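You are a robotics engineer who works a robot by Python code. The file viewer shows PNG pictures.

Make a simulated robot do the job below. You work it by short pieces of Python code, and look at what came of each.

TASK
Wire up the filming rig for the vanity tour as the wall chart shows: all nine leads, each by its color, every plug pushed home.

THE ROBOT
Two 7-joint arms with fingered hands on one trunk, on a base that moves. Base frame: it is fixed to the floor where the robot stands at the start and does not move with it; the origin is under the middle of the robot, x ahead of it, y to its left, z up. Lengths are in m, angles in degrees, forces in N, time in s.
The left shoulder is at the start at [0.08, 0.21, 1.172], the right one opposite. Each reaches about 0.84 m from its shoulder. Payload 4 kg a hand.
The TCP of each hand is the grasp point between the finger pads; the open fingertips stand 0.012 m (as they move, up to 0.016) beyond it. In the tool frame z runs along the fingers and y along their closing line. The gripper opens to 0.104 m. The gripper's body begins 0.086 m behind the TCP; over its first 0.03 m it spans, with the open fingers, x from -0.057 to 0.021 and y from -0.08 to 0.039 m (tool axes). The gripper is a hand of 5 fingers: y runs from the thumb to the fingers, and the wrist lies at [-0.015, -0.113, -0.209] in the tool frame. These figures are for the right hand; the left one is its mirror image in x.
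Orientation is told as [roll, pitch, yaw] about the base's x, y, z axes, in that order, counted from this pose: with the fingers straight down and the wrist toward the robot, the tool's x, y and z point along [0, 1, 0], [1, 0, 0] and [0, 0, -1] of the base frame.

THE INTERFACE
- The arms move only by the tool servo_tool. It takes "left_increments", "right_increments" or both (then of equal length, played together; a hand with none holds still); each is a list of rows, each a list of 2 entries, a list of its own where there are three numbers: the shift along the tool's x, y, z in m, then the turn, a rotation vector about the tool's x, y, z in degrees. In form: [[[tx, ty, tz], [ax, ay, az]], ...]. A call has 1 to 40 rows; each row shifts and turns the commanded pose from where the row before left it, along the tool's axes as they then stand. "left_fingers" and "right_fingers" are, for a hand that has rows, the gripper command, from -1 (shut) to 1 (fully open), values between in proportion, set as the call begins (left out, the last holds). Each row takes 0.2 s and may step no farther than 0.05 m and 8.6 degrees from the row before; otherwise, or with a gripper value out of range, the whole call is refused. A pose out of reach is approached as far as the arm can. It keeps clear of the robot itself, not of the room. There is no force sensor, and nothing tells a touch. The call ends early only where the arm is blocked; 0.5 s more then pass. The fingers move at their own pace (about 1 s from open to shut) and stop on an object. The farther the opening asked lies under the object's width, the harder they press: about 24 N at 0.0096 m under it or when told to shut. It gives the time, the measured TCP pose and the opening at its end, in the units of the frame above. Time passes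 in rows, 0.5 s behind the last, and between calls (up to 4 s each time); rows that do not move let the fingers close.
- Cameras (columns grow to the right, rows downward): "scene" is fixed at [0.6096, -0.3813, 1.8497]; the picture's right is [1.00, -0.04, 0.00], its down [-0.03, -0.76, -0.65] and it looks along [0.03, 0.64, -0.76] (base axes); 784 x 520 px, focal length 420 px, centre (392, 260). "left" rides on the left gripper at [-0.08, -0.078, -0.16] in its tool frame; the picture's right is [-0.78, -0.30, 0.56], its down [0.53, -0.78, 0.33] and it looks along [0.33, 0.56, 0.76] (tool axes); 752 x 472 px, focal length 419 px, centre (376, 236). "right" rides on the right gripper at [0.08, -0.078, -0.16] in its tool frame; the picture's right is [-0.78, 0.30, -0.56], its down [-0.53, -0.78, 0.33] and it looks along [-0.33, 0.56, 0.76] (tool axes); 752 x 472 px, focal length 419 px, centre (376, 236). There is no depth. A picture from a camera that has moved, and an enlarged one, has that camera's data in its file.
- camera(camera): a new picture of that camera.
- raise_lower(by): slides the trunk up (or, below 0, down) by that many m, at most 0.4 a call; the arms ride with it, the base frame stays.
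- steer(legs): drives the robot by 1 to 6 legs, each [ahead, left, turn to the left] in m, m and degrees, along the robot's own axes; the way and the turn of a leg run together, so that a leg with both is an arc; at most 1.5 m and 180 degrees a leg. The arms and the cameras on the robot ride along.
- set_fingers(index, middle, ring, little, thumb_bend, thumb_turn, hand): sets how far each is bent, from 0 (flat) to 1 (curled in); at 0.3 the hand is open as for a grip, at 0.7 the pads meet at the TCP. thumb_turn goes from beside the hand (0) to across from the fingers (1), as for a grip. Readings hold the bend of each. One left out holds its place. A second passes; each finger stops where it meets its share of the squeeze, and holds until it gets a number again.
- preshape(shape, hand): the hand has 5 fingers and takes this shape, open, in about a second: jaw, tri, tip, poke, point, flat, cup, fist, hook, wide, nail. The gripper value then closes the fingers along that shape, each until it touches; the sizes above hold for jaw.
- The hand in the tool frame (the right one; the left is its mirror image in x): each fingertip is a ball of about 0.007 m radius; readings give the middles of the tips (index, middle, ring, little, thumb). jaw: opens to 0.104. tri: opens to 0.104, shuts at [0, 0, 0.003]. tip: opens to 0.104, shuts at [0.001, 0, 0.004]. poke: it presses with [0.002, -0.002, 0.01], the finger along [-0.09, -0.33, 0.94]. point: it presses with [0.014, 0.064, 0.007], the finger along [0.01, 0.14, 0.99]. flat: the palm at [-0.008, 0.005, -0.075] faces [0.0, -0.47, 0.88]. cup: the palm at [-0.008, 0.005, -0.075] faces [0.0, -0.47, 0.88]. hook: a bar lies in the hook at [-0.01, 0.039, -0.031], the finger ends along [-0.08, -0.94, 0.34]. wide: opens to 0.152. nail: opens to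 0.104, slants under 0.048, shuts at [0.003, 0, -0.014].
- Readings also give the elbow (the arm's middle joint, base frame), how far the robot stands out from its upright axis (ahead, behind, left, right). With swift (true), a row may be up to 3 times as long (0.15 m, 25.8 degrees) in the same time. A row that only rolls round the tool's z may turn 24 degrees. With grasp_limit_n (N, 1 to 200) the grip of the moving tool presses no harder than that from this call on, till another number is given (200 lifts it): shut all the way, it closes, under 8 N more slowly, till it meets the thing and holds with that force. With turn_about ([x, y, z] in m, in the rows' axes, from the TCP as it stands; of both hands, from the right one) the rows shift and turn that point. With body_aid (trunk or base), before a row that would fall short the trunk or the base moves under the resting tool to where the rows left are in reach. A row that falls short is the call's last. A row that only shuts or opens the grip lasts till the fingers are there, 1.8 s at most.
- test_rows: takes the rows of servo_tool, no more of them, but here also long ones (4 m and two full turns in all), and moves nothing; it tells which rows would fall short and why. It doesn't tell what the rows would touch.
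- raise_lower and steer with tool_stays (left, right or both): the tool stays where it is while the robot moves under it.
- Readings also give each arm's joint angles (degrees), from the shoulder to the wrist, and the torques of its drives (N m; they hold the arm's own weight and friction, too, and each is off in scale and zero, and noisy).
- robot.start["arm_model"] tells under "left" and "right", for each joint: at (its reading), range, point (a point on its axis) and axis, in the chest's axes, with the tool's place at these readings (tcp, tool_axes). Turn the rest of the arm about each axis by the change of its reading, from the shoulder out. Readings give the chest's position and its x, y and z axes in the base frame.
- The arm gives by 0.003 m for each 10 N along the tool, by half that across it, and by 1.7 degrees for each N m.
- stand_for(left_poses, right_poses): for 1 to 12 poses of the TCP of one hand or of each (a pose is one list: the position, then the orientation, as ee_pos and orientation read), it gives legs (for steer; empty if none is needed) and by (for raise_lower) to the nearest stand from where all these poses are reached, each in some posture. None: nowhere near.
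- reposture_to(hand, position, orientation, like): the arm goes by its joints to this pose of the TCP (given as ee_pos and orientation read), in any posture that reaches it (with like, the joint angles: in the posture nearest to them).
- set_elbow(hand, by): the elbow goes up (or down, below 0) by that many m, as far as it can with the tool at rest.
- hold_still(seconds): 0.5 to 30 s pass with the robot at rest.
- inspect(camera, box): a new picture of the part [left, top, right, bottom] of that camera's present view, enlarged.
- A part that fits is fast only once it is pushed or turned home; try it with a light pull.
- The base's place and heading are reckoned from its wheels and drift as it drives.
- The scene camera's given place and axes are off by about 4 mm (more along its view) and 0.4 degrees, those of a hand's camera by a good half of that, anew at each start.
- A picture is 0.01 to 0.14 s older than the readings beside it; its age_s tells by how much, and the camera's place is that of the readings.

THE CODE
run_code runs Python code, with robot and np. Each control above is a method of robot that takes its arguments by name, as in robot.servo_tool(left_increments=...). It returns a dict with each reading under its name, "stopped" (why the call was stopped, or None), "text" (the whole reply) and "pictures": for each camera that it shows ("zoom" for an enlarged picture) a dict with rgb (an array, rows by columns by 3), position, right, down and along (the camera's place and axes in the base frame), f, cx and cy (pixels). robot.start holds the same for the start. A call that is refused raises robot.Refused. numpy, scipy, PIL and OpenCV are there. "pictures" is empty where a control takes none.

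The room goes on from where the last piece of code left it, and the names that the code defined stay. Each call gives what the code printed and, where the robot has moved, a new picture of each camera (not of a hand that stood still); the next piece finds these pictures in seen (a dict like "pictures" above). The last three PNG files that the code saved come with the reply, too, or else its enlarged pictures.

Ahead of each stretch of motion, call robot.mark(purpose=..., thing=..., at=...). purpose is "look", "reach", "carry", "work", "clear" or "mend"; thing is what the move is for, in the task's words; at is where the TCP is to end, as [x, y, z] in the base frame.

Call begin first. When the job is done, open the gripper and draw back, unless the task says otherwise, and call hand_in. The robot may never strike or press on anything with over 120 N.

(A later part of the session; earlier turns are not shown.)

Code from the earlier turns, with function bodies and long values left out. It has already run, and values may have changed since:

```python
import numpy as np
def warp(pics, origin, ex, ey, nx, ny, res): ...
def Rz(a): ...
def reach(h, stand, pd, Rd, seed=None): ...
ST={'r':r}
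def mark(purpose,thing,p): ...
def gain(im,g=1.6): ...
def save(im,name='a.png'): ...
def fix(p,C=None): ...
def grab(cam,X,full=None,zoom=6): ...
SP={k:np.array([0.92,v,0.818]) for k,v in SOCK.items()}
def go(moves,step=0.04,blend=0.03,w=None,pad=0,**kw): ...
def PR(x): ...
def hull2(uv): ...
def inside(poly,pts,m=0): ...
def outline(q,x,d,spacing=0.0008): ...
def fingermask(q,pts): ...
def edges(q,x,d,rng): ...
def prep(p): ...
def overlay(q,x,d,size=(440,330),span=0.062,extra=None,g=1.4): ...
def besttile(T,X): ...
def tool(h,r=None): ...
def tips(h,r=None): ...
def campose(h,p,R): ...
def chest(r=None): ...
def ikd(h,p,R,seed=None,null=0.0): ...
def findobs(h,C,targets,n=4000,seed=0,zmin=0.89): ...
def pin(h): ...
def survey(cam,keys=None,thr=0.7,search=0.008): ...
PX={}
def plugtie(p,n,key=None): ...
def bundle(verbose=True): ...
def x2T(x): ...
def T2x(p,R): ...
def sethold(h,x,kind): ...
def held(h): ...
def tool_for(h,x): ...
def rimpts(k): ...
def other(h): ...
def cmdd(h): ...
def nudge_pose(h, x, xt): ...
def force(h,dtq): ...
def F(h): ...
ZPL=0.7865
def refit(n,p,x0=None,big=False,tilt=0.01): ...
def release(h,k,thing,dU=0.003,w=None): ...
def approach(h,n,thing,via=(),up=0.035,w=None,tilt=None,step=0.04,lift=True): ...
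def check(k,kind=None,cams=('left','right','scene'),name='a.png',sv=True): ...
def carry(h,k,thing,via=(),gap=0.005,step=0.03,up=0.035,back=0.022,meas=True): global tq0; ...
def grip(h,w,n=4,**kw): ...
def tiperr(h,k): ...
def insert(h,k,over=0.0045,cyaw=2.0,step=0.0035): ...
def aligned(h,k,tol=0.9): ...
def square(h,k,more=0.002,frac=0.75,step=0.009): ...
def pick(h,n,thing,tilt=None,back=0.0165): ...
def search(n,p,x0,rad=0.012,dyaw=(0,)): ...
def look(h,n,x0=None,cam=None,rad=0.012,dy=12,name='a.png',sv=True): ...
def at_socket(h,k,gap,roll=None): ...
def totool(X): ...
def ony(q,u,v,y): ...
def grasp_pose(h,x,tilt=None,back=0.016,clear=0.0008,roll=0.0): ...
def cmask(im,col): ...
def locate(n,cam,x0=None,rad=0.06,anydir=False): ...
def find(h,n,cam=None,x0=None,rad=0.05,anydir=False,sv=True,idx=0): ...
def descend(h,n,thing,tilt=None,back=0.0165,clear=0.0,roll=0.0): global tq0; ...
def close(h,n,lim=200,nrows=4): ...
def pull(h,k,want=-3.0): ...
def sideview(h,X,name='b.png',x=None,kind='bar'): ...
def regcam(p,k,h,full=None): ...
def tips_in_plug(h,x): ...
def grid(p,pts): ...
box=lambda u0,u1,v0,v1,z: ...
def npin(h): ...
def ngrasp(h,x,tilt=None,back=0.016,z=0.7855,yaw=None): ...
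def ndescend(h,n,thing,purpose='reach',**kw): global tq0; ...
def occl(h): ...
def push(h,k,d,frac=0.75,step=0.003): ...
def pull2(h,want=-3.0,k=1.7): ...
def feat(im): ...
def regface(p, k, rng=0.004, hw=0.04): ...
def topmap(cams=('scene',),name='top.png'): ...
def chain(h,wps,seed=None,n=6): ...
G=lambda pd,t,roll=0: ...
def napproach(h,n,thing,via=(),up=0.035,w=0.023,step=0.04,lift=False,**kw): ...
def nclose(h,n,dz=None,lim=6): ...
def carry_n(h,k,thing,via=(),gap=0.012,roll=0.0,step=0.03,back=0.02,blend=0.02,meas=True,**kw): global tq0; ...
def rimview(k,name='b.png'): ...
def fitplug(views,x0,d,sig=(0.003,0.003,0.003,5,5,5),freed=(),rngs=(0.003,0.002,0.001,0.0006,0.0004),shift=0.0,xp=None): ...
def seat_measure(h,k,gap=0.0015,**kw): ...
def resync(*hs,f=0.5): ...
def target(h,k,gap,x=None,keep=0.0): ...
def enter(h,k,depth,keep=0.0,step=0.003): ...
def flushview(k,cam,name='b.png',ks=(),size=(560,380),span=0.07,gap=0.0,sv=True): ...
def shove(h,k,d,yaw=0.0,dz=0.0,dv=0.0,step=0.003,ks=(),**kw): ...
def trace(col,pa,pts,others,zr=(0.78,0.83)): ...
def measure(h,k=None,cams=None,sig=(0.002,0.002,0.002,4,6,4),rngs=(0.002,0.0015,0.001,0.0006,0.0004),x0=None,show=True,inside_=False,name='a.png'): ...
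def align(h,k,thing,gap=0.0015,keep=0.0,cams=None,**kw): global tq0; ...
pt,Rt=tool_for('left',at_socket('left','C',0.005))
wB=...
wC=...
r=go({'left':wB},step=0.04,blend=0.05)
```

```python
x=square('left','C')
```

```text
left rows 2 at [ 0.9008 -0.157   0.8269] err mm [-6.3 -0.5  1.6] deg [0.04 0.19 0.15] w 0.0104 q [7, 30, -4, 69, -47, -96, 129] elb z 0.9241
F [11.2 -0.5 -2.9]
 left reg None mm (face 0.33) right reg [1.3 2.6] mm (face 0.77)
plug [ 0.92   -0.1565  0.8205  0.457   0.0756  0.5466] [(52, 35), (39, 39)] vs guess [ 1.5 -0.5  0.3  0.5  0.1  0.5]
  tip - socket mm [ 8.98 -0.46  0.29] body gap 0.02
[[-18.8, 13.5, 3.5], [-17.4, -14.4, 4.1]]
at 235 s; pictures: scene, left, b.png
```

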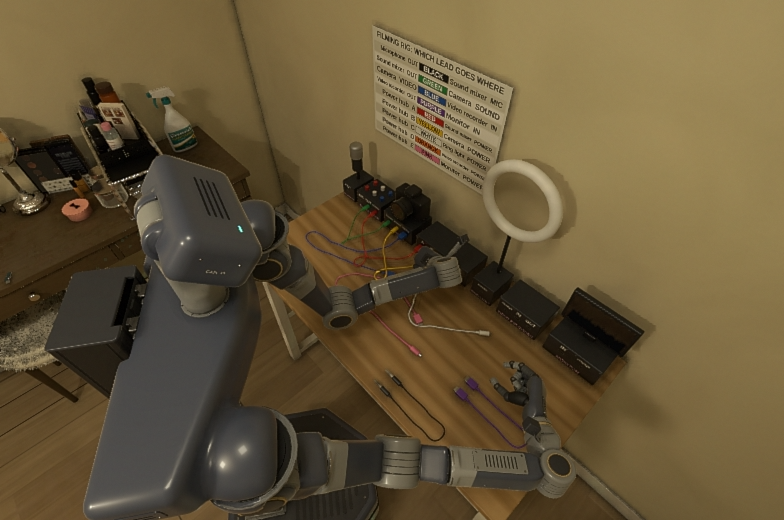

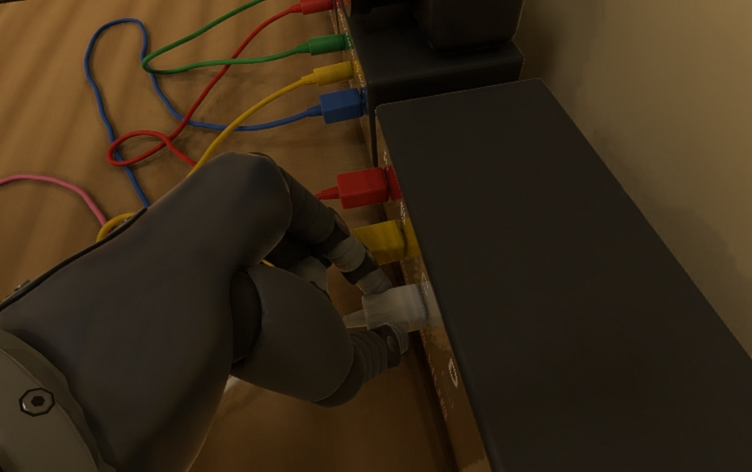

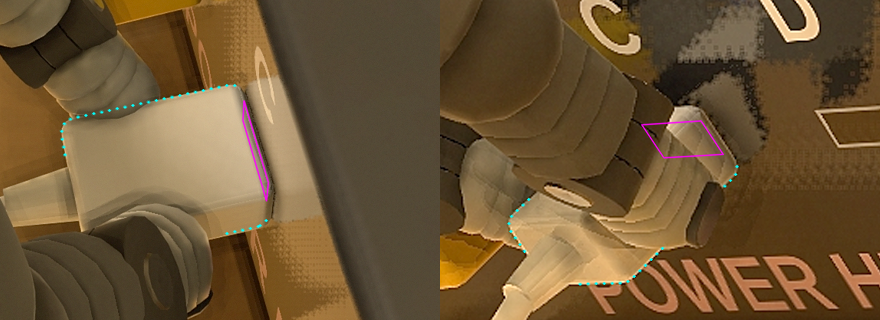

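```python
ok=pull('left','C');print(ok)
if ok: r=release('left','C','white lead, USB plug',dU=0.002,w=0.025)
topmap()
```

```text
left rows 2 at [ 0.899  -0.1557  0.8247] err mm [ 0.3 -0.4 -0.6] deg [-0.06  0.25 -0.31] w 0.0102 q [7, 28, -5, 72, -47, -94, 127] elb z 0.921
pull F [-1.6  0.8 -0.6]
 left reg None mm (face 0.37) right reg [-2.8  1.7] mm (face 0.78)
plug [ 0.9199 -0.1566  0.8206  0.5338  0.0323 -1.1047] [(53, 38), (32, 31)] vs guess [ 1.4 -0.6  0.4  0.5  0.  -1.1]
  tip - socket mm [ 8.89 -0.54  0.38] body gap 0.11
[[-18.2, 14.3, 1.9], [-18.0, -12.9, 1.5]]
True
left rows 1 at [ 0.8985 -0.1565  0.8251] err mm [-2.3 -1.2 -0.2] deg [-0.06  0.25 -0.01] w 0.0244 q [7, 28, -4, 72, -47, -95, 127] elb z 0.9207
at 236 s; pictures: scene, left, b.png, top.png
```

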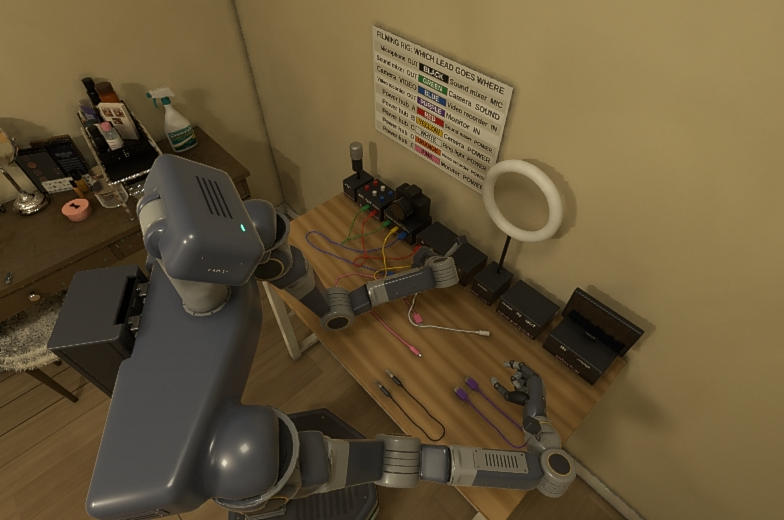

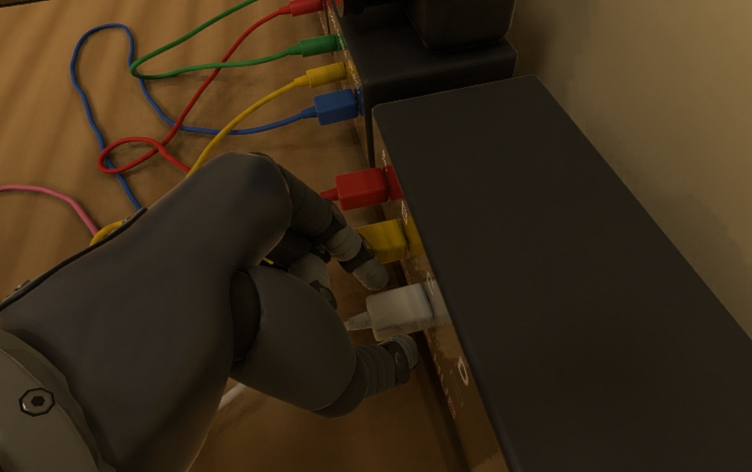

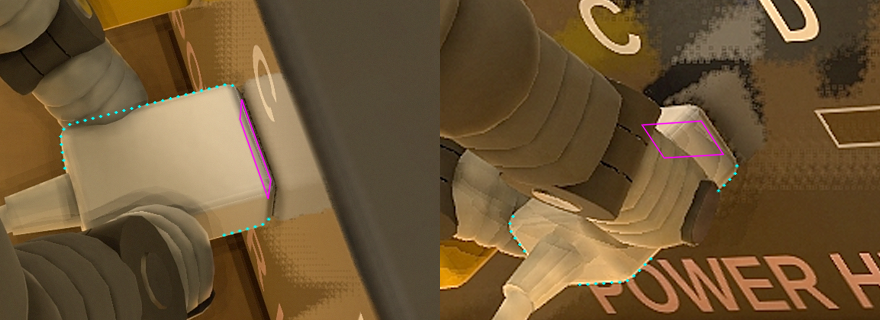

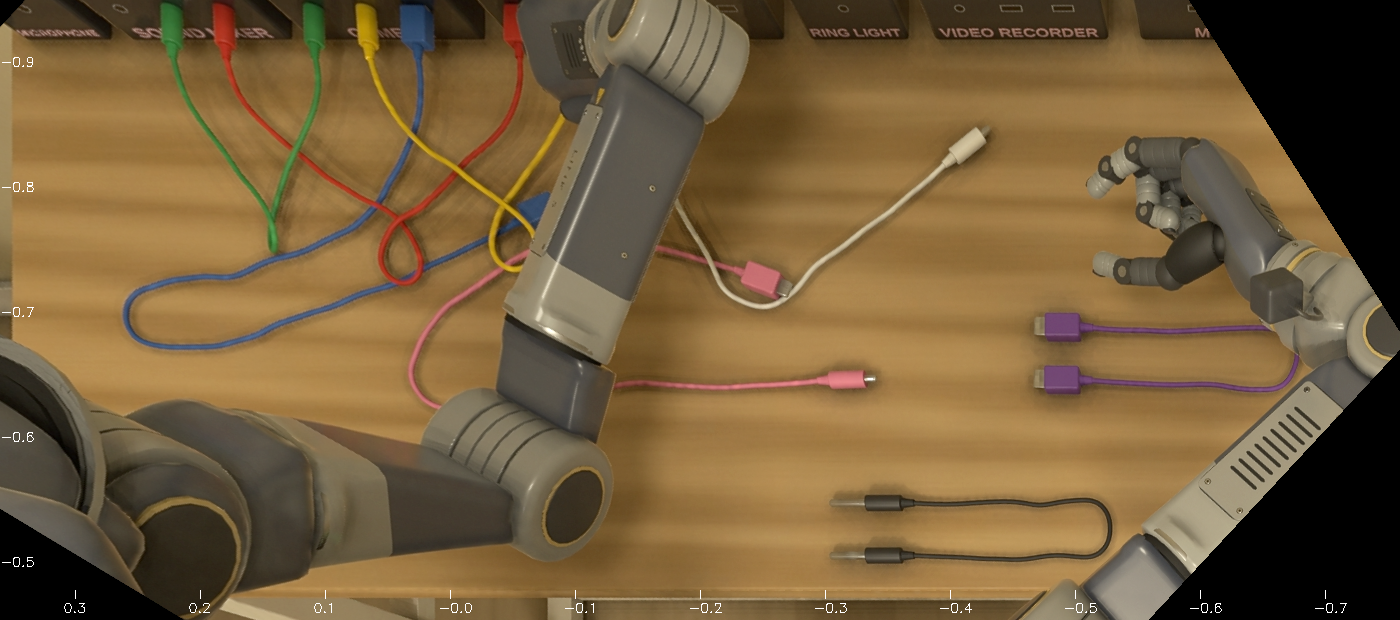

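```python
a=find('left','pinkU',cam='scene',x0=np.array([0.72,-0.262,ZPL,-113,0,0]),rad=0.03,sv=False)
g=grab('right',np.array([0.725,-0.245,0.785]),None,5);b=gain(g['rgb'],1.2)
g2=grab('scene',np.array([0.725,-0.245,0.785]),None,6)
im=warp([fix(g2)],np.array([0.79,-0.16,0.784]),np.array([0,-1.,0]),np.array([-1.,0,0]),600,472,0.0003)
save(np.hstack([b,gain(im,1.2)]),'a.png');print(PX['pinkU'])
```

```text
pinkU scene blobs [([0.727, -0.248], -108, 592)]
pinkU scene [   0.7211   -0.2634 -110.7115] [(117, 110)] shift [-1.8 -2. ] -3.0
[   0.7211   -0.2634    0.7865 -110.7115    0.        0.    ]
at 236 s; pictures: a.png
```

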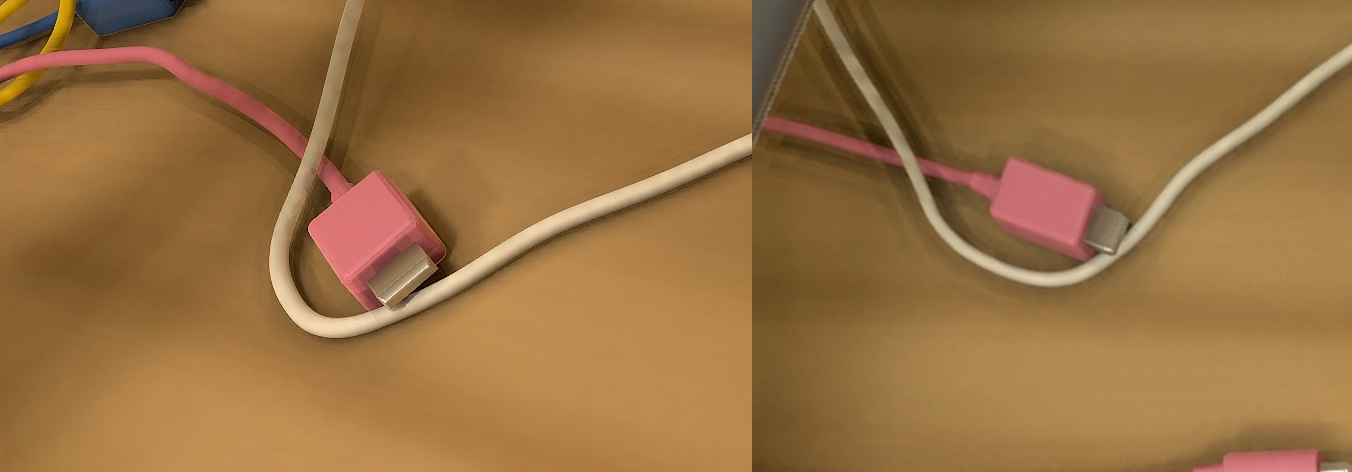

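```python
g=grab('right',np.array([0.75,-0.055,0.787]),None,6);b=gain(g['rgb'],1.2)
save(b,'a.png')
```

```text
at 236 s; pictures: a.png
```

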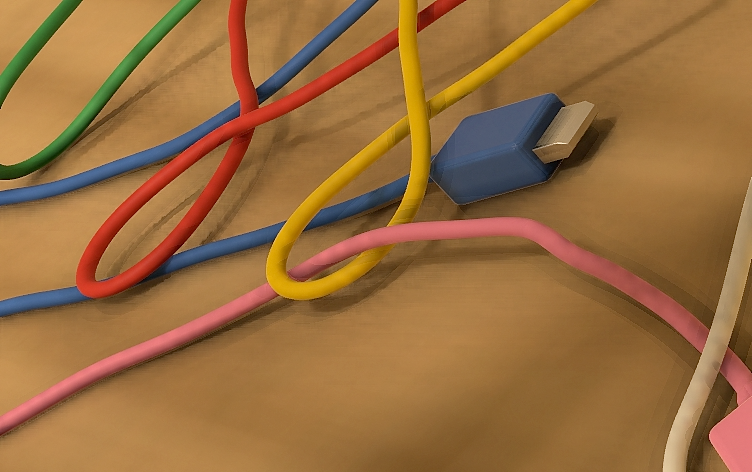

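```python
p,R=tool('left');pg,Rg=grasp_pose('left',PX['pinkU'])
via=[(np.array([0.80,-0.21,0.90]),G(-55,35))]
s=chain('left',[(p+[-0.012,0,0.028],R),(p+[-0.04,0,0.06],R)]+via+[(pg+[0,0,0.07],Rg),(pg+[0,0,0.035],Rg),(pg,Rg)])
ptE,RtE=grasp_pose('left',np.r_[SP['E']-[0.014,0,0],0,0,0]);ptE[2]=0.825
s=chain('left',[(pg+[0,0,0.035],Rg),(np.array([0.80,-0.26,0.84]),G(-50,35)),(ptE-[0.02,0,0],RtE),(ptE+[0.015,0,0],RtE)],seed=s)
```

```text
[ 0.886 -0.157  0.853] [  7.  28.  -5.  77. -47. -99. 124.] 0.0001 elb [ 0.52 -0.13  0.92] wr [ 0.77 -0.28  1.02]
[ 0.858 -0.157  0.885] [   5.   26.   -6.   86.  -48. -105.  120.] 0.0001 elb [ 0.51 -0.13  0.92] wr [ 0.74 -0.28  1.05]
[ 0.8  -0.21  0.9 ] [ 16.   1.  -5. 119. -15. -73.  66.] 0.0001 elb [ 0.4  -0.08  0.9 ] wr [ 0.63 -0.17  1.06]
[ 0.729 -0.246  0.861] [ 25.   1.   7. 110.  40. -82.  -4.] 0.0 elb [ 0.4  -0.08  0.9 ] wr [ 0.67 -0.08  1.02]
[ 0.729 -0.246  0.826] [ 25.  -1.   7. 106.  41. -77.  -8.] 0.0001 elb [ 0.38 -0.08  0.9 ] wr [ 0.67 -0.08  0.99]
[ 0.729 -0.246  0.791] [ 25.  -3.   7. 100.  43. -71. -13.] 0.0001 elb [ 0.37 -0.08  0.9 ] wr [ 0.67 -0.08  0.95]
[ 0.729 -0.246  0.826] [ 25.  -1.   7. 106.  41. -77.  -8.] 0.0001 elb [ 0.38 -0.08  0.9 ] wr [ 0.67 -0.08  0.99]
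[ 0.8  -0.26  0.84] [ 14.   1. -16. 106. -30. -68.  88.] 0.0 elb [ 0.4  -0.07  0.9 ] wr [ 0.63 -0.23  1.  ]
[ 0.867 -0.235  0.825] [   3.   29.  -16.   70.  -42. -101.  138.] 0.0 elb [ 0.53 -0.14  0.92] wr [ 0.73 -0.35  0.99]
[ 0.902 -0.235  0.825] [  4.  35. -15.  62. -41. -97. 138.] 0.0001 elb [ 0.55 -0.15  0.94] wr [ 0.77 -0.35  0.99]
at 236 s; pictures: none, as the robot has not moved
```

```python
r=approach('left','pinkU','pink lead, USB plug',via=via,w=0.028)
im=look('left','pinkU',rad=0.008)
```

```text
left rows 21 at [ 0.7296 -0.2453  0.826 ] err mm [0.7 0.2 0.1] deg [-0.01 -0.32  0.05] w 0.0301 q [24, -2, 9, 106, 42, -76, -9] elb z 0.8953
pinkU left [   0.7219   -0.2623 -110.6932] [(80, 75)] shift [0.8 1.1] 0.0
at 241 s; pictures: scene, left, a.png
```

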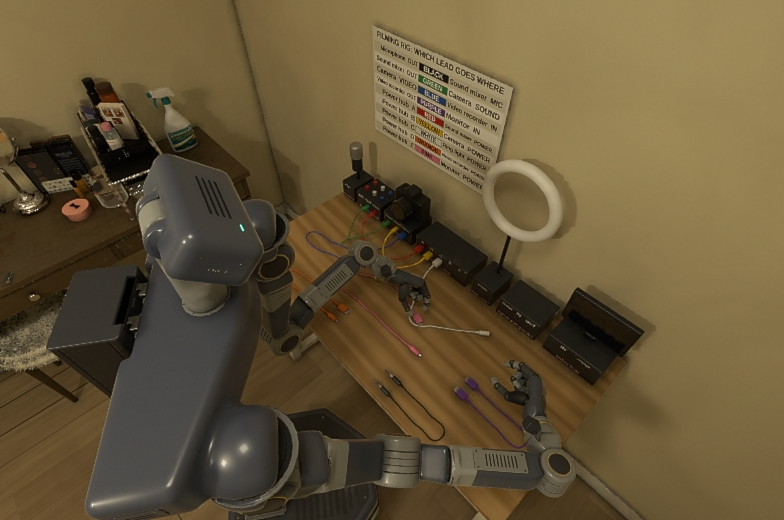

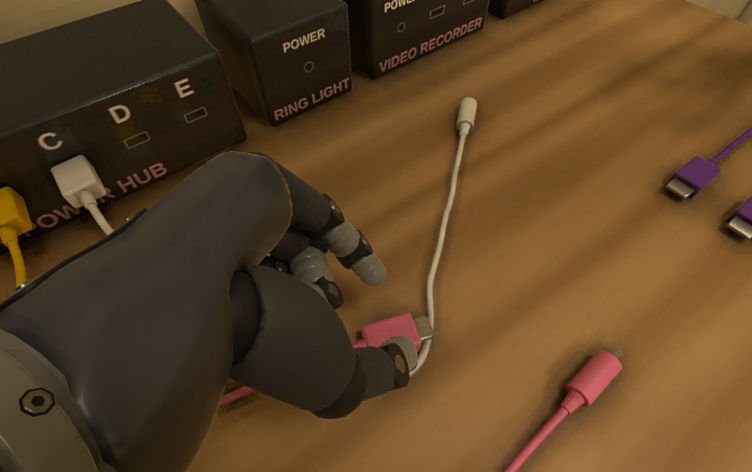

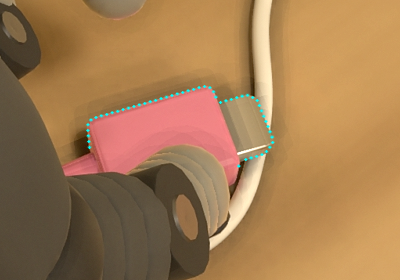

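```python
x_=PX['pinkU'].copy();PX['pinkU']=x_+np.r_[Rz(x_[3])@[0,0.003,0],0,0,0]
r=descend('left','pinkU','pink lead, USB plug')
print(tips_in_plug('left',x_))
g=grab('right',np.array([0.725,-0.245,0.79]),None,5);save(gain(g['rgb'],1.2),'a.png')
```

```text
left rows 5 at [ 0.7323 -0.2444  0.7934] err mm [-0.3  0.6  3.3] deg [ 0.   -0.    0.03] w 0.031 q [24, -3, 9, 100, 43, -72, -13] elb z 0.8957
tips [[0.7507, -0.2536, 0.7905], [0.7108, -0.2411, 0.7931]] F [ 0.4 -1.1 -6.6]
[[-18.3  23.9   4. ]
 [-15.9 -17.8   6.6]]
at 242 s; pictures: scene, left, a.png
```

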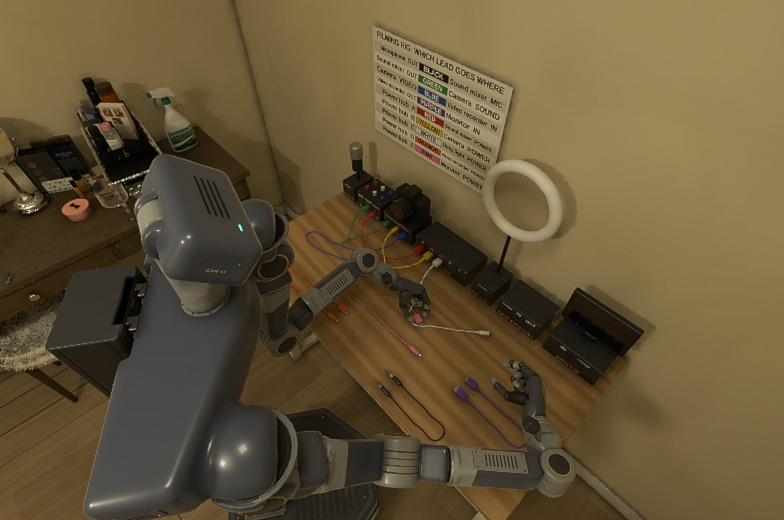

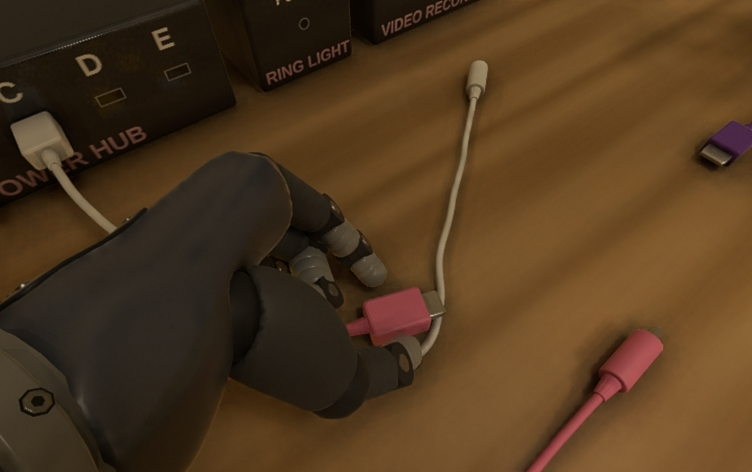

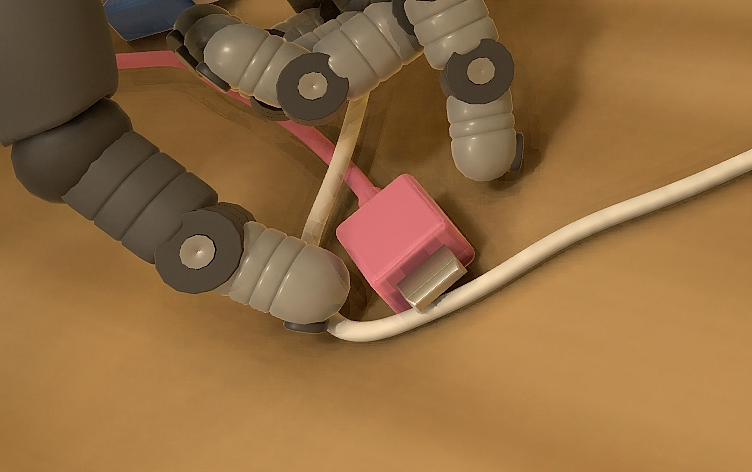

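```python
x=close('left','pinkU');print(tips_in_plug('left',x),F('left'))
g=grab('right',np.array([0.725,-0.245,0.79]),None,5);save(gain(g['rgb'],1.2),'a.png')
```

```text
left width 0.0093 tips [[0.7373, -0.2517, 0.7902], [0.7108, -0.2414, 0.7916]] None

plug [   0.7211   -0.2634    0.7867 -113.3748   -0.3264    0.055 ] [(95, 49)] vs guess [-3.6 -0.1  0.2 -2.7 -0.3  0.1]
[[-17.2  10.2   3.4]
 [-16.2 -18.2   4.8]] [ 2.1 -3.3 -7.1]
at 245 s; pictures: scene, left, g.png, a.png
```

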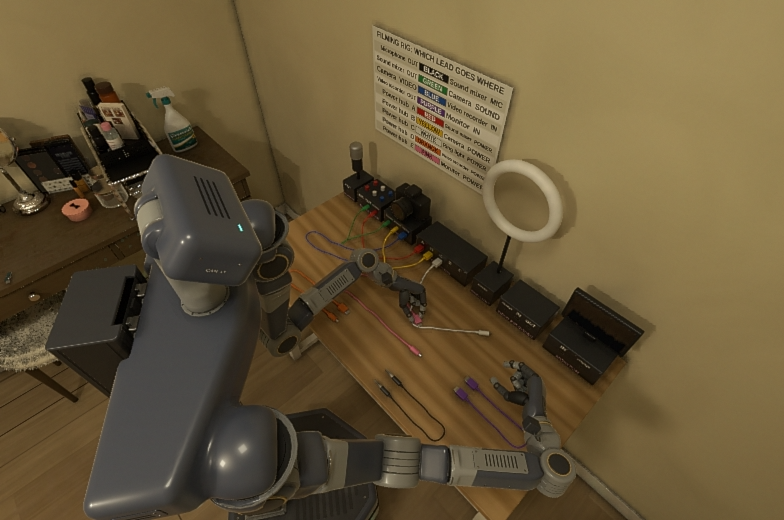

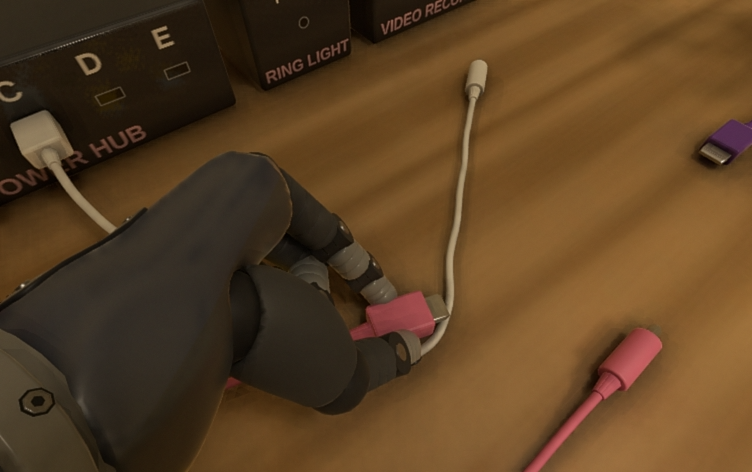

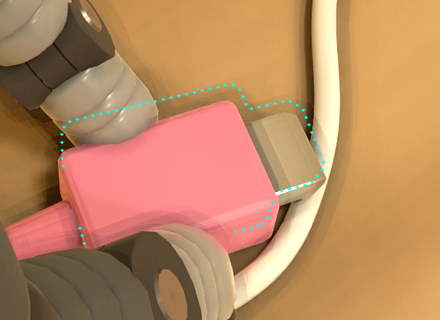

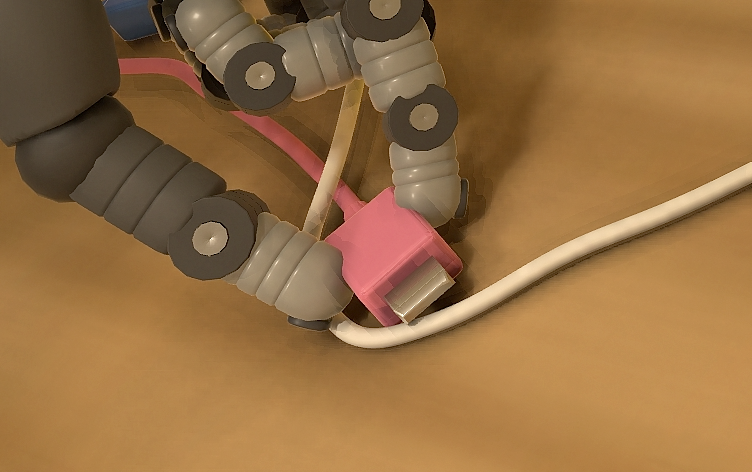

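```python
x=measure('left',None,cams=('left','right'),x0=ST['x']+np.r_[Rz(-112)@[0,-0.003,0],0,0,0],sig=(0.003,0.003,0.0006,4,2,2),rngs=(0.003,0.002,0.001,0.0006,0.0004),show=False);print(tips_in_plug('left',x))
p,R=cmdd('left');mark('carry','pink lead, USB plug to power hub E',ptE)
r=go({'left':[(p+[0.004,0,0.022],R)]},step=0.008,pad=1)
x=measure('left',None,cams=('left','right'),sig=(0.003,0.003,0.003,6,8,6),rngs=(0.004,0.003,0.002,0.001,0.0006,0.0004));print(tips_in_plug('left',x))
```

```text
plug [   0.7192   -0.2618    0.7867 -108.6576   -0.1144   -2.3391] [(91, 70), (79, 52)] vs guess [ 0.9  0.5 -0.1  4.7  0.2 -2.4]
[[-15.3  13.8   4.1]
 [-16.7 -14.7   4.3]]
left rows 6 at [ 0.7355 -0.2452  0.8109] err mm [-1.1 -0.1 -1.2] deg [ 0.09 -0.04  0.03] w 0.008 q [24, -1, 9, 102, 42, -75, -10] elb z 0.8956

plug [   0.7237   -0.2628    0.8077 -113.3174    7.5583    0.6144] [(96, 48), (74, 43)] vs guess [ 0.2 -1.1  2.5 -4.8  7.7  3. ]
[[-18.1  13.6   2.6]
 [-17.1 -14.8   3.4]]
at 246 s; pictures: scene, left, a.png
```

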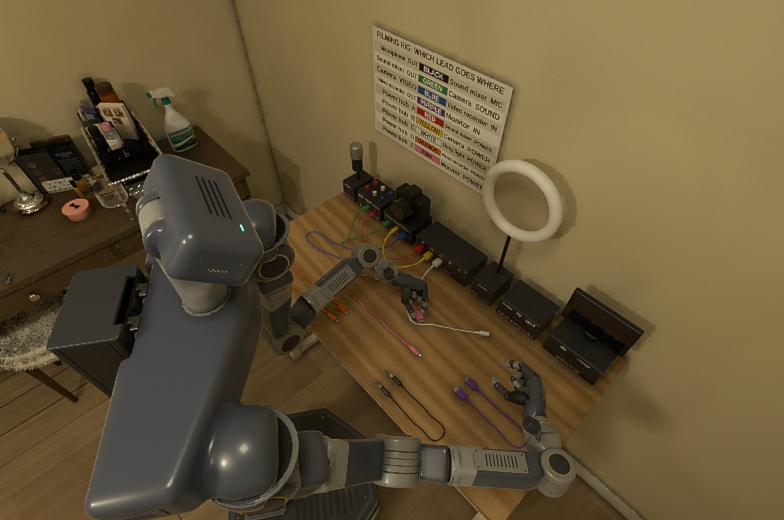

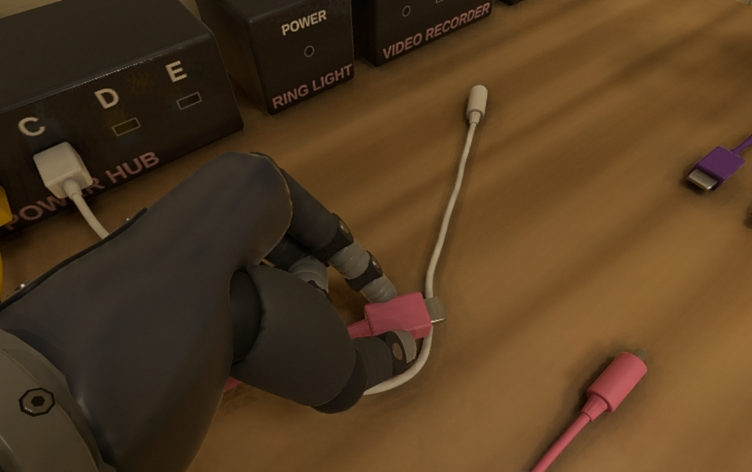

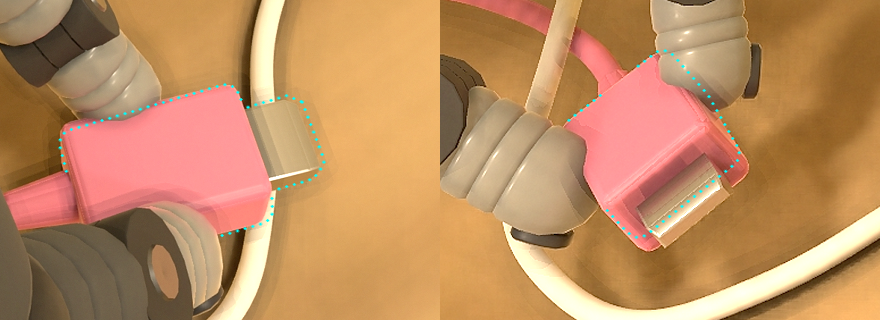

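```python
x=measure('left',None,cams=('left',),x0=np.r_[ST['x'][:2],0.8045,-111,0,0],sig=(0.002,0.002,0.001,4,4,3),rngs=(0.003,0.002,0.001,0.0006,0.0004),show=False);print(tips_in_plug('left',x))
x=carry('left','E','pink lead, USB plug to power hub E',via=[(np.array([0.755,-0.255,0.835]),G(-95,35)),(np.array([0.81,-0.26,0.838]),G(-45,35))],up=0)
```

```text
plug [   0.7244   -0.2629    0.8058 -112.9414    0.0684    1.0808] [(94, 85)] vs guess [ 0.7 -0.1  1.3 -1.9  0.1  1.1]
[[-18.1  13.    2.1]
 [-17.3 -15.4   3.2]]
left rows 23 at [ 0.8856 -0.2321  0.825 ] err mm [ 0.2  0.7 -0.3] deg [-0.13  0.18 -0.25] w 0.0056 q [2, 32, -11, 66, -43, -100, 138] elb z 0.9306
 left reg [-0.2 -0.8] mm (rim 0.95) right reg [-0.6  0.7] mm (rim 0.84)
plug [ 0.9055 -0.237   0.8184 -1.8097 -0.3043 -2.8668] [(89, 79), (64, 60)] vs guess [-0.7 -1.4 -1.5 -1.6 -0.1 -2.7]
  tip - socket mm [-5.52 -1.13 -1.93] body gap 14.52
at 252 s; pictures: scene, left, a.png
```

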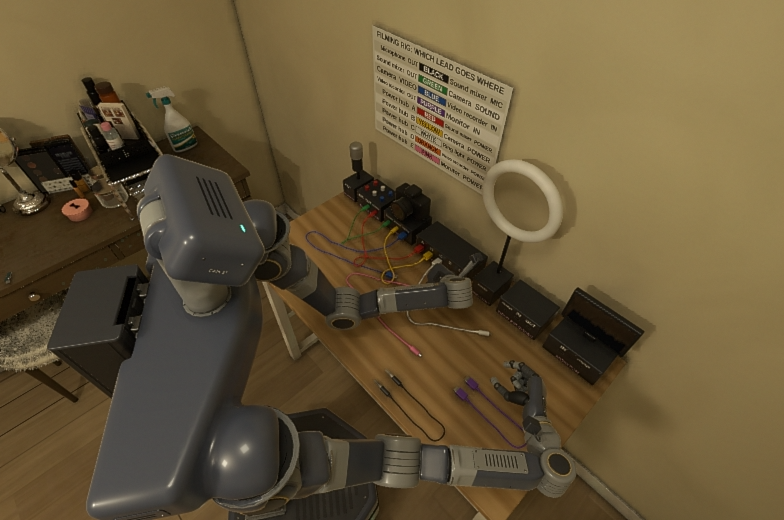

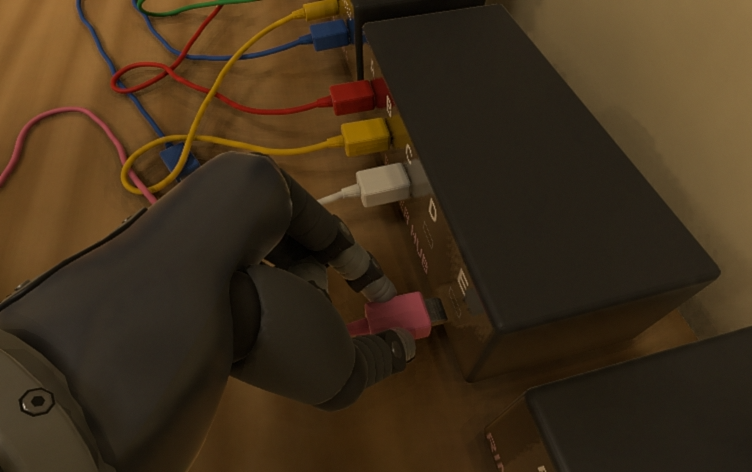

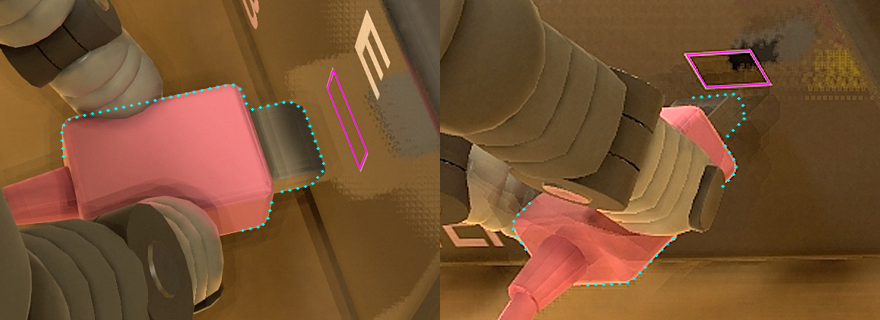

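```python
print(tips_in_plug('left',ST['x']))
x=align('left','E','pink lead, USB plug into power hub E')
if aligned('left','E',1.1):
    x=insert('left','E',over=0.0062,cyaw=4.5)
```

```text
[[-17.   13.3   3. ]
 [-15.9 -14.1   4.6]]
left rows 5 at [ 0.8899 -0.2335  0.8264] err mm [ 0.6 -0.7 -0.9] deg [-0.18  0.28 -0.04] w 0.0056 q [1, 35, -12, 62, -44, -101, 140] elb z 0.9362
 left reg [ 0.9 -0.3] mm (face 0.71) right reg [-0.4  0.7] mm (face 0.60)
plug [ 0.9097 -0.2366  0.8195 -0.0713  0.2288 -0.3103] [(89, 76), (55, 50)] vs guess [ 0.2 -0.4 -0.8 -0.1  0.2 -0.3]
  tip - socket mm [-1.31 -0.41 -0.73] body gap 10.31
[[-16.8, 12.4, 3.3], [-15.5, -15.1, 4.8]]
left rows 12 at [ 0.9018 -0.2349  0.8291] err mm [-3.8 -0.8  0.9] deg [ 0.2   0.12 -0.01] w 0.0056 q [0, 40, -10, 53, -44, -102, 144] elb z 0.9514
F [ 9.6 -0.6 -0.8]
 left reg [1.9 0.6] mm (face 0.65) right reg None mm (face 0.21)
plug [ 0.9194 -0.2367  0.8207  2.0346 -1.8917  1.018 ] [(49, 43), (39, 37)] vs guess [ 0.9 -0.5  0.5  2.  -1.9  1. ]
  tip - socket mm [ 8.42 -0.22  0.18] body gap 0.57
[[-15.5, 13.0, 4.2], [-15.2, -13.4, 3.8]]
at 257 s; pictures: scene, left, a.png, b.png
```

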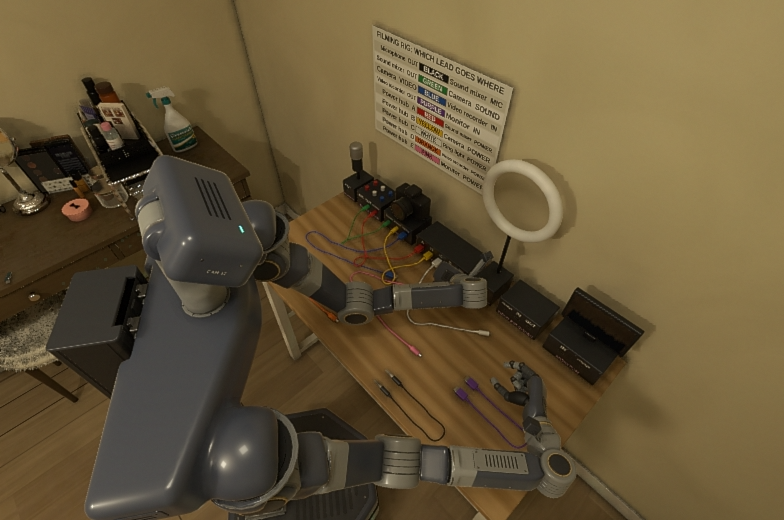

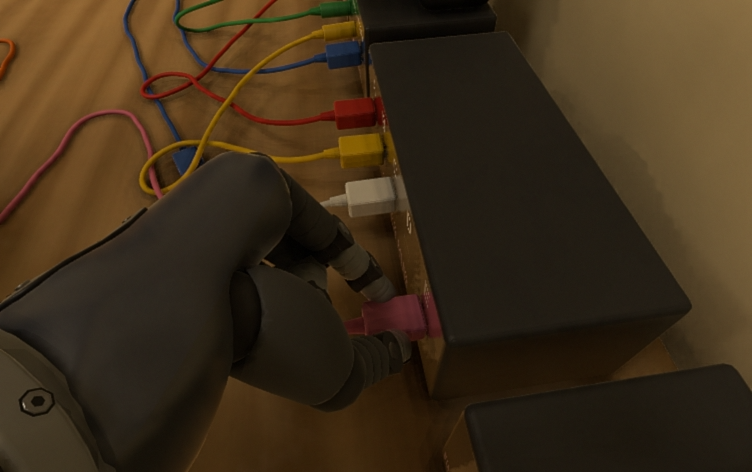

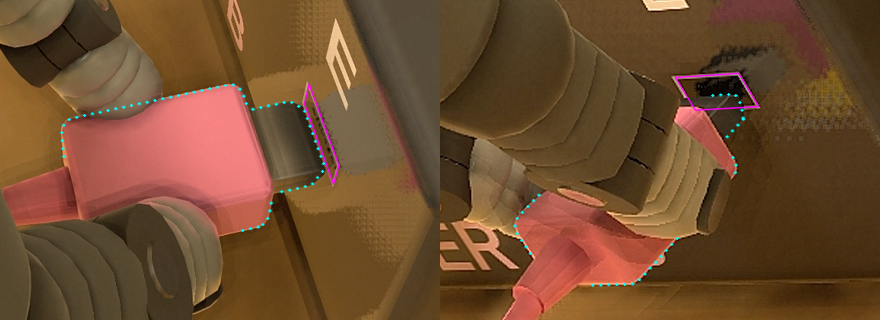

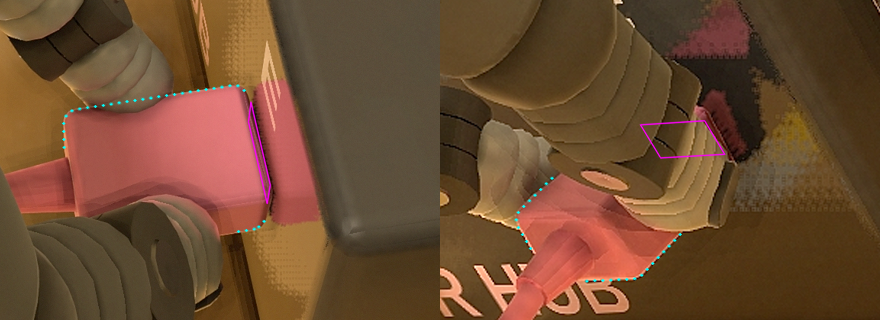

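```python
ok=pull('left','E',want=-3.5);print(ok)
```

```text
left rows 5 at [ 0.8995 -0.2326  0.8262] err mm [ 1.6 -0.1 -1.7] deg [-0.08  0.02  0.03] w 0.0055 q [1, 36, -11, 59, -45, -100, 142] elb z 0.9404
pull F [-2.6  1.7  1.6]
 left reg [-0.5  1.4] mm (face 0.67) right reg [1.  0.7] mm (face 0.54)
plug [ 0.9196 -0.2367  0.8205  3.0127 -0.421  -1.5704] [(48, 38), (39, 39)] vs guess [ 1.1 -0.5  0.3  3.  -0.4 -1.6]
  tip - socket mm [8.57 0.01 0.18] body gap 0.41
[[-17.3, 13.6, 2.8], [-15.4, -13.8, 3.9]]
True
at 259 s; pictures: scene, left, b.png
```

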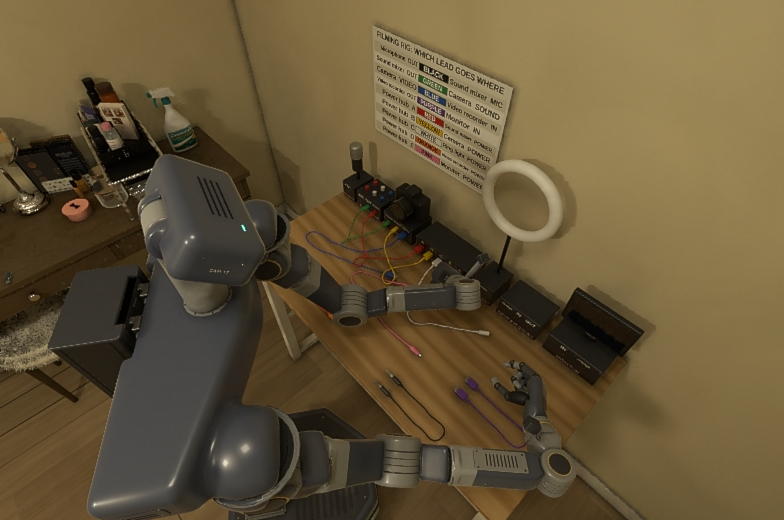

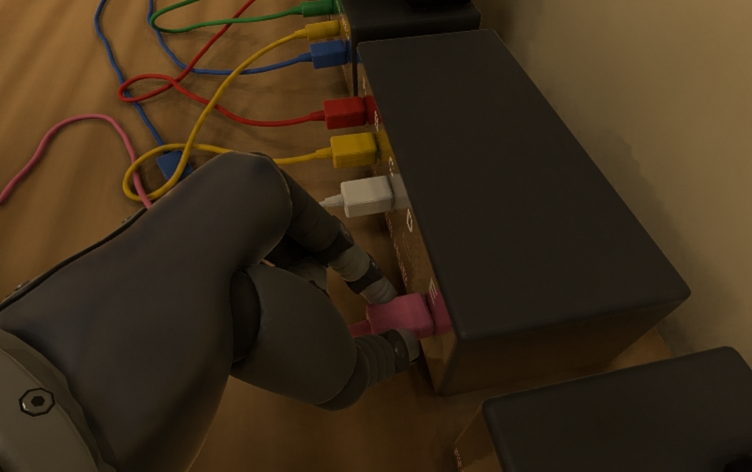

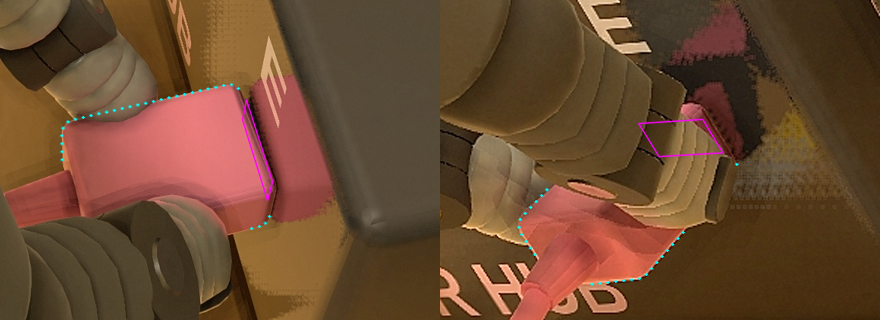

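```python
r=release('left','E','pink lead, USB plug',dU=0.002,w=0.025)
print(r['text'])
a=find('left','whiteB',cam='scene',x0=np.array([0.84,-0.42,ZPL,-50,0,0]),rad=0.03)
for st in [(0.27,-0.36,-35,1.195),(0.25,-0.38,-32,1.195),(0.25,-0.40,-35,1.195)]:
    print(st)
    for nm,(pp,RR) in dict(whiteB=ngrasp('left',PX['whiteB']),ring=(SP['ring']-[0.02,0,0.008],G(0,22)),recPWR=(SP['recPWR']-[0.02,0,0.008],G(5,20,-27)),recIN=(SP['recIN']-[0.02,0,0],G(4,35)),D=(SP['D']-[0.02,0,0],G(3,35)),blue=grasp_pose('left',PX['blue2']),oU=grasp_pose('left',PX['orangeU']),oB=ngrasp('left',PX['orangeB']),pB=ngrasp('left',PX['pinkB'])).items():
        print('  ',nm,reach('left',st,pp,RR,np.radians([10,20,-5,85,-30,-90,90])))
print([ (j['range']) for j in robot.start['arm_model']['left']['joints']] if 'joints' in robot.start['arm_model']['left'] else robot.start['arm_model']['left'])
```

```text
left rows 1 at [ 0.8986 -0.2328  0.8272] err mm [-1.3 -0.3 -0.7] deg [-0.08  0.02  0.03] w 0.0288 q [1, 37, -11, 59, -45, -100, 141] elb z 0.9423
clock: 259.6
left_ee_pos: [0.8325, 0.409, 0.8271]
left_orientation: [-36.0, -1.9, 136.2]
left_width: 0.0288
left_shape: tip
left_bend: [0.59, 0.98, 0.99, 1.0, 0.58, 1.0]
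left_fingertips: [[0.0004, 0.0206, 0.0045], [0.0081, -0.0036, -0.0544], [0.0251, -0.0051, -0.06], [0.0368, -0.0075, -0.067], [-0.0012, -0.0241, 0.0029]]
left_joint angles: [0.9, 36.6, -11.4, 58.7, -44.7, -100.3, 141.4]
left_joint torques: [0.03, 12.87, -0.45, 5.19, -1.11, 0.03, -0.06]
left_elbow: [0.5258, 0.2322, 0.9423]
right_ee_pos: [0.8871, 0.0423, 0.9244]
right_orientation: [64.1, -12.7, 43.9]
right_width: 0.0336
right_shape: tip
right_bend: [0.57, 0.93, 0.95, 0.96, 0.58, 1.0]
right_fingertips: [[-0.001, 0.0243, 0.0037], [-0.0088, -0.0026, -0.0468], [-0.0256, -0.0066, -0.0553], [-0.0371, -0.008, -0.062], [0.0003, -0.0245, 0.0028]]
right_joint angles: [-5.3, 47.4, 28.6, 42.2, 56.9, -95.2, -31.5]
right_joint torques: [-0.26, 9.65, 0.13, 3.88, 1.13, -0.08, 0.03]
right_elbow: [0.6274, -0.1525, 0.98]
left joints allow a turn about the tool's z of: [110.0, -50.0]
trunk travel left (down, up): [-0.57, 0.27]
robot x, y, heading: [0.318, -0.0147, 8.5]
stands out: [0.656, 0.27, 0.376, 0.305]
chest position: [0.3206, -0.0154, 1.194]
chest axes: [[0.989, 0.1479, -0.003], [-0.1479, 0.989, -0.0001], [0.003, 0.0005, 1.0]]
whiteB scene blobs [([0.834, -0.412], -53, 381)]
whiteB scene [  0.8419  -0.4243 -53.9213] [(109, 109)] shift [-0.6 -0.7] -1.2
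(0.27, -0.36, -35, 1.195)
   whiteB (array([  5.,   4.,  -6.,  95., -31., -70.,  84.]), np.float64(0.0), array([ 0.45, -0.23,  0.89]), array([ 0.69, -0.41,  0.96]))
   ring (array([-22.,  33.,  42.,  74., -63., -90., 110.]), np.float64(0.0), array([ 0.52, -0.37,  0.94]), array([ 0.81, -0.44,  1.  ]))
   recPWR (array([-26.,  40.,  52.,  77., -46., -89., 114.]), np.float64(0.0), array([ 0.53, -0.4 ,  0.96]), array([ 0.82, -0.44,  1.03]))
   recIN (array([-30.,  43.,  40.,  53., -75., -91., 141.]), np.float64(0.0), array([ 0.52, -0.42,  0.97]), array([ 0.78, -0.58,  0.98]))
   D (array([  2.,  13.,  22.,  91., -49., -81., 114.]), np.float64(0.0), array([ 0.49, -0.26,  0.9 ]), array([ 0.77, -0.32,  0.98]))
   blue (array([ 45.,   7.,  49.,  93.,  42., -83., -25.]), np.float64(0.0), array([ 0.48, -0.24,  0.9 ]), array([0.63, 0.01, 0.95]))
   oU (array([ 11., -39.,  76.,  94.,  87., -83., -41.]), np.float64(0.0), array([ 0.27, -0.17,  0.96]), array([0.46, 0.06, 0.95]))
   oB (array([ 11., -66.,  52., 104., -78.,  49., 128.]), np.float64(0.0004), array([ 0.19, -0.13,  1.08]), array([0.43, 0.01, 0.96]))
   pB (array([  9., -46.,   9., 124.,  14., -37.,  23.]), np.float64(0.0), array([ 0.25, -0.14,  1.  ]), array([ 0.53, -0.23,  0.96]))
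(0.25, -0.38, -32, 1.195)
   whiteB (array([  4.,   7.,  -5.,  92., -29., -67.,  80.]), np.float64(0.0), array([ 0.44, -0.25,  0.9 ]), array([ 0.69, -0.41,  0.96]))
   ring (array([-19.,  36.,  40.,  69., -63., -87., 109.]), np.float64(0.0), array([ 0.52, -0.38,  0.94]), array([ 0.81, -0.44,  1.  ]))
   recPWR (array([-23.,  42.,  49.,  71., -46., -87., 113.]), np.float64(0.0), array([ 0.53, -0.41,  0.96]), array([ 0.82, -0.44,  1.03]))
   recIN (array([-27.,  45.,  36.,  49., -74., -89., 140.]), np.float64(0.0), array([ 0.52, -0.42,  0.97]), array([ 0.78, -0.58,  0.98]))
   D (array([  1.,  17.,  25.,  85., -51., -77., 112.]), np.float64(0.0), array([ 0.49, -0.29,  0.9 ]), array([ 0.77, -0.32,  0.98]))
   blue (array([ 49.,  12.,  42.,  88.,  39., -82., -25.]), np.float64(0.0), array([ 0.48, -0.24,  0.9 ]), array([0.63, 0.01, 0.95]))
   oU (array([  0., -38.,  81.,  92.,  86., -81., -38.]), np.float64(0.0), array([ 0.26, -0.16,  0.96]), array([0.46, 0.06, 0.95]))
   oB (array([ 21., -38.,  67., 102.,  76., -77., -48.]), np.float64(0.0), array([ 0.24, -0.22,  0.96]), array([0.43, 0.01, 0.96]))
   pB (array([ 11., -39.,  13., 122.,  22., -43.,  13.]), np.float64(0.0), array([ 0.24, -0.17,  0.97]), array([ 0.53, -0.23,  0.96]))
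(0.25, -0.4, -35, 1.195)
   whiteB (array([ 11.,   3.,  -4.,  96., -27., -65.,  75.]), np.float64(0.0), array([ 0.43, -0.27,  0.89]), array([ 0.69, -0.41,  0.96]))
   ring (array([-14.,  32.,  39.,  74., -60., -87., 106.]), np.float64(0.0), array([ 0.52, -0.39,  0.93]), array([ 0.81, -0.44,  1.  ]))
   recPWR (array([-19.,  39.,  50.,  76., -43., -88., 109.]), np.float64(0.0), array([ 0.53, -0.42,  0.95]), array([ 0.82, -0.44,  1.03]))
   recIN (array([-27.,  41.,  39.,  58., -73., -88., 136.]), np.float64(0.0), array([ 0.51, -0.44,  0.96]), array([ 0.78, -0.58,  0.98]))
   D (array([  8.,  15.,  24.,  88., -48., -75., 108.]), np.float64(0.0), array([ 0.48, -0.31,  0.9 ]), array([ 0.77, -0.32,  0.98]))
   blue (array([ 56.,  17.,  45.,  84.,  36., -87., -30.]), np.float64(0.0), array([ 0.51, -0.26,  0.9 ]), array([0.63, 0.01, 0.95]))
   oU (array([ -3., -40.,  86.,  86.,  90., -82., -41.]), np.float64(0.0), array([ 0.27, -0.17,  0.97]), array([0.46, 0.06, 0.95]))
   oB (array([ 17., -39.,  74.,  97.,  79., -78., -50.]), np.float64(0.0), array([ 0.24, -0.23,  0.97]), array([0.43, 0.01, 0.96]))
   pB (array([ 16., -41.,  19., 121.,  33., -44.,   2.]), np.float64(0.0), array([ 0.23, -0.21,  0.98]), array([ 0.53, -0.23,  0.96]))
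{'at': [3.72, 26.35, 2.12, 123.01, 2.86, -112.4, -3.97], 'range': [[-107.0, 107.0], [-66.0, 124.0], [-147.0, 147.0], [2.0, 147.0], [-164.0, 164.0], [-115.0, 115.0], [-172.0, 172.0]], 'point': [[0.077, 0.2101, 0.0703], [0.0771, 0.2101, 0.0003], [0.1172, 0.2127, -0.0803], [0.1929, 0.2168, -0.2771], [0.2241, 0.2214, -0.1843], [0.3269, 0.2345, -0.0086], [0.3692, 0.2345, -0.0643]], 'axis': [[-0.0024, 0.0001, 1.0], [0.0648, -0.9979, 0.0002], [-0.4451, -0.0287, 0.895], [0.0978, -0.9951, 0.0167], [-0.504, -0.064, -0.8613], [0.0549, -0.9976, 0.042], [-0.6049, 0.0003, 0.7963]], 'slides': [False, False, False, False, False, False, False], 'tcp': [0.4412, 0.2194, -0.2174], 'tool_axes': [[0.0002, 1.0, -0.0002], [1.0, -0.0002, 0.0039], [0.0039, -0.0002, -1.0]]}
at 260 s; pictures: scene, left, a.png
```

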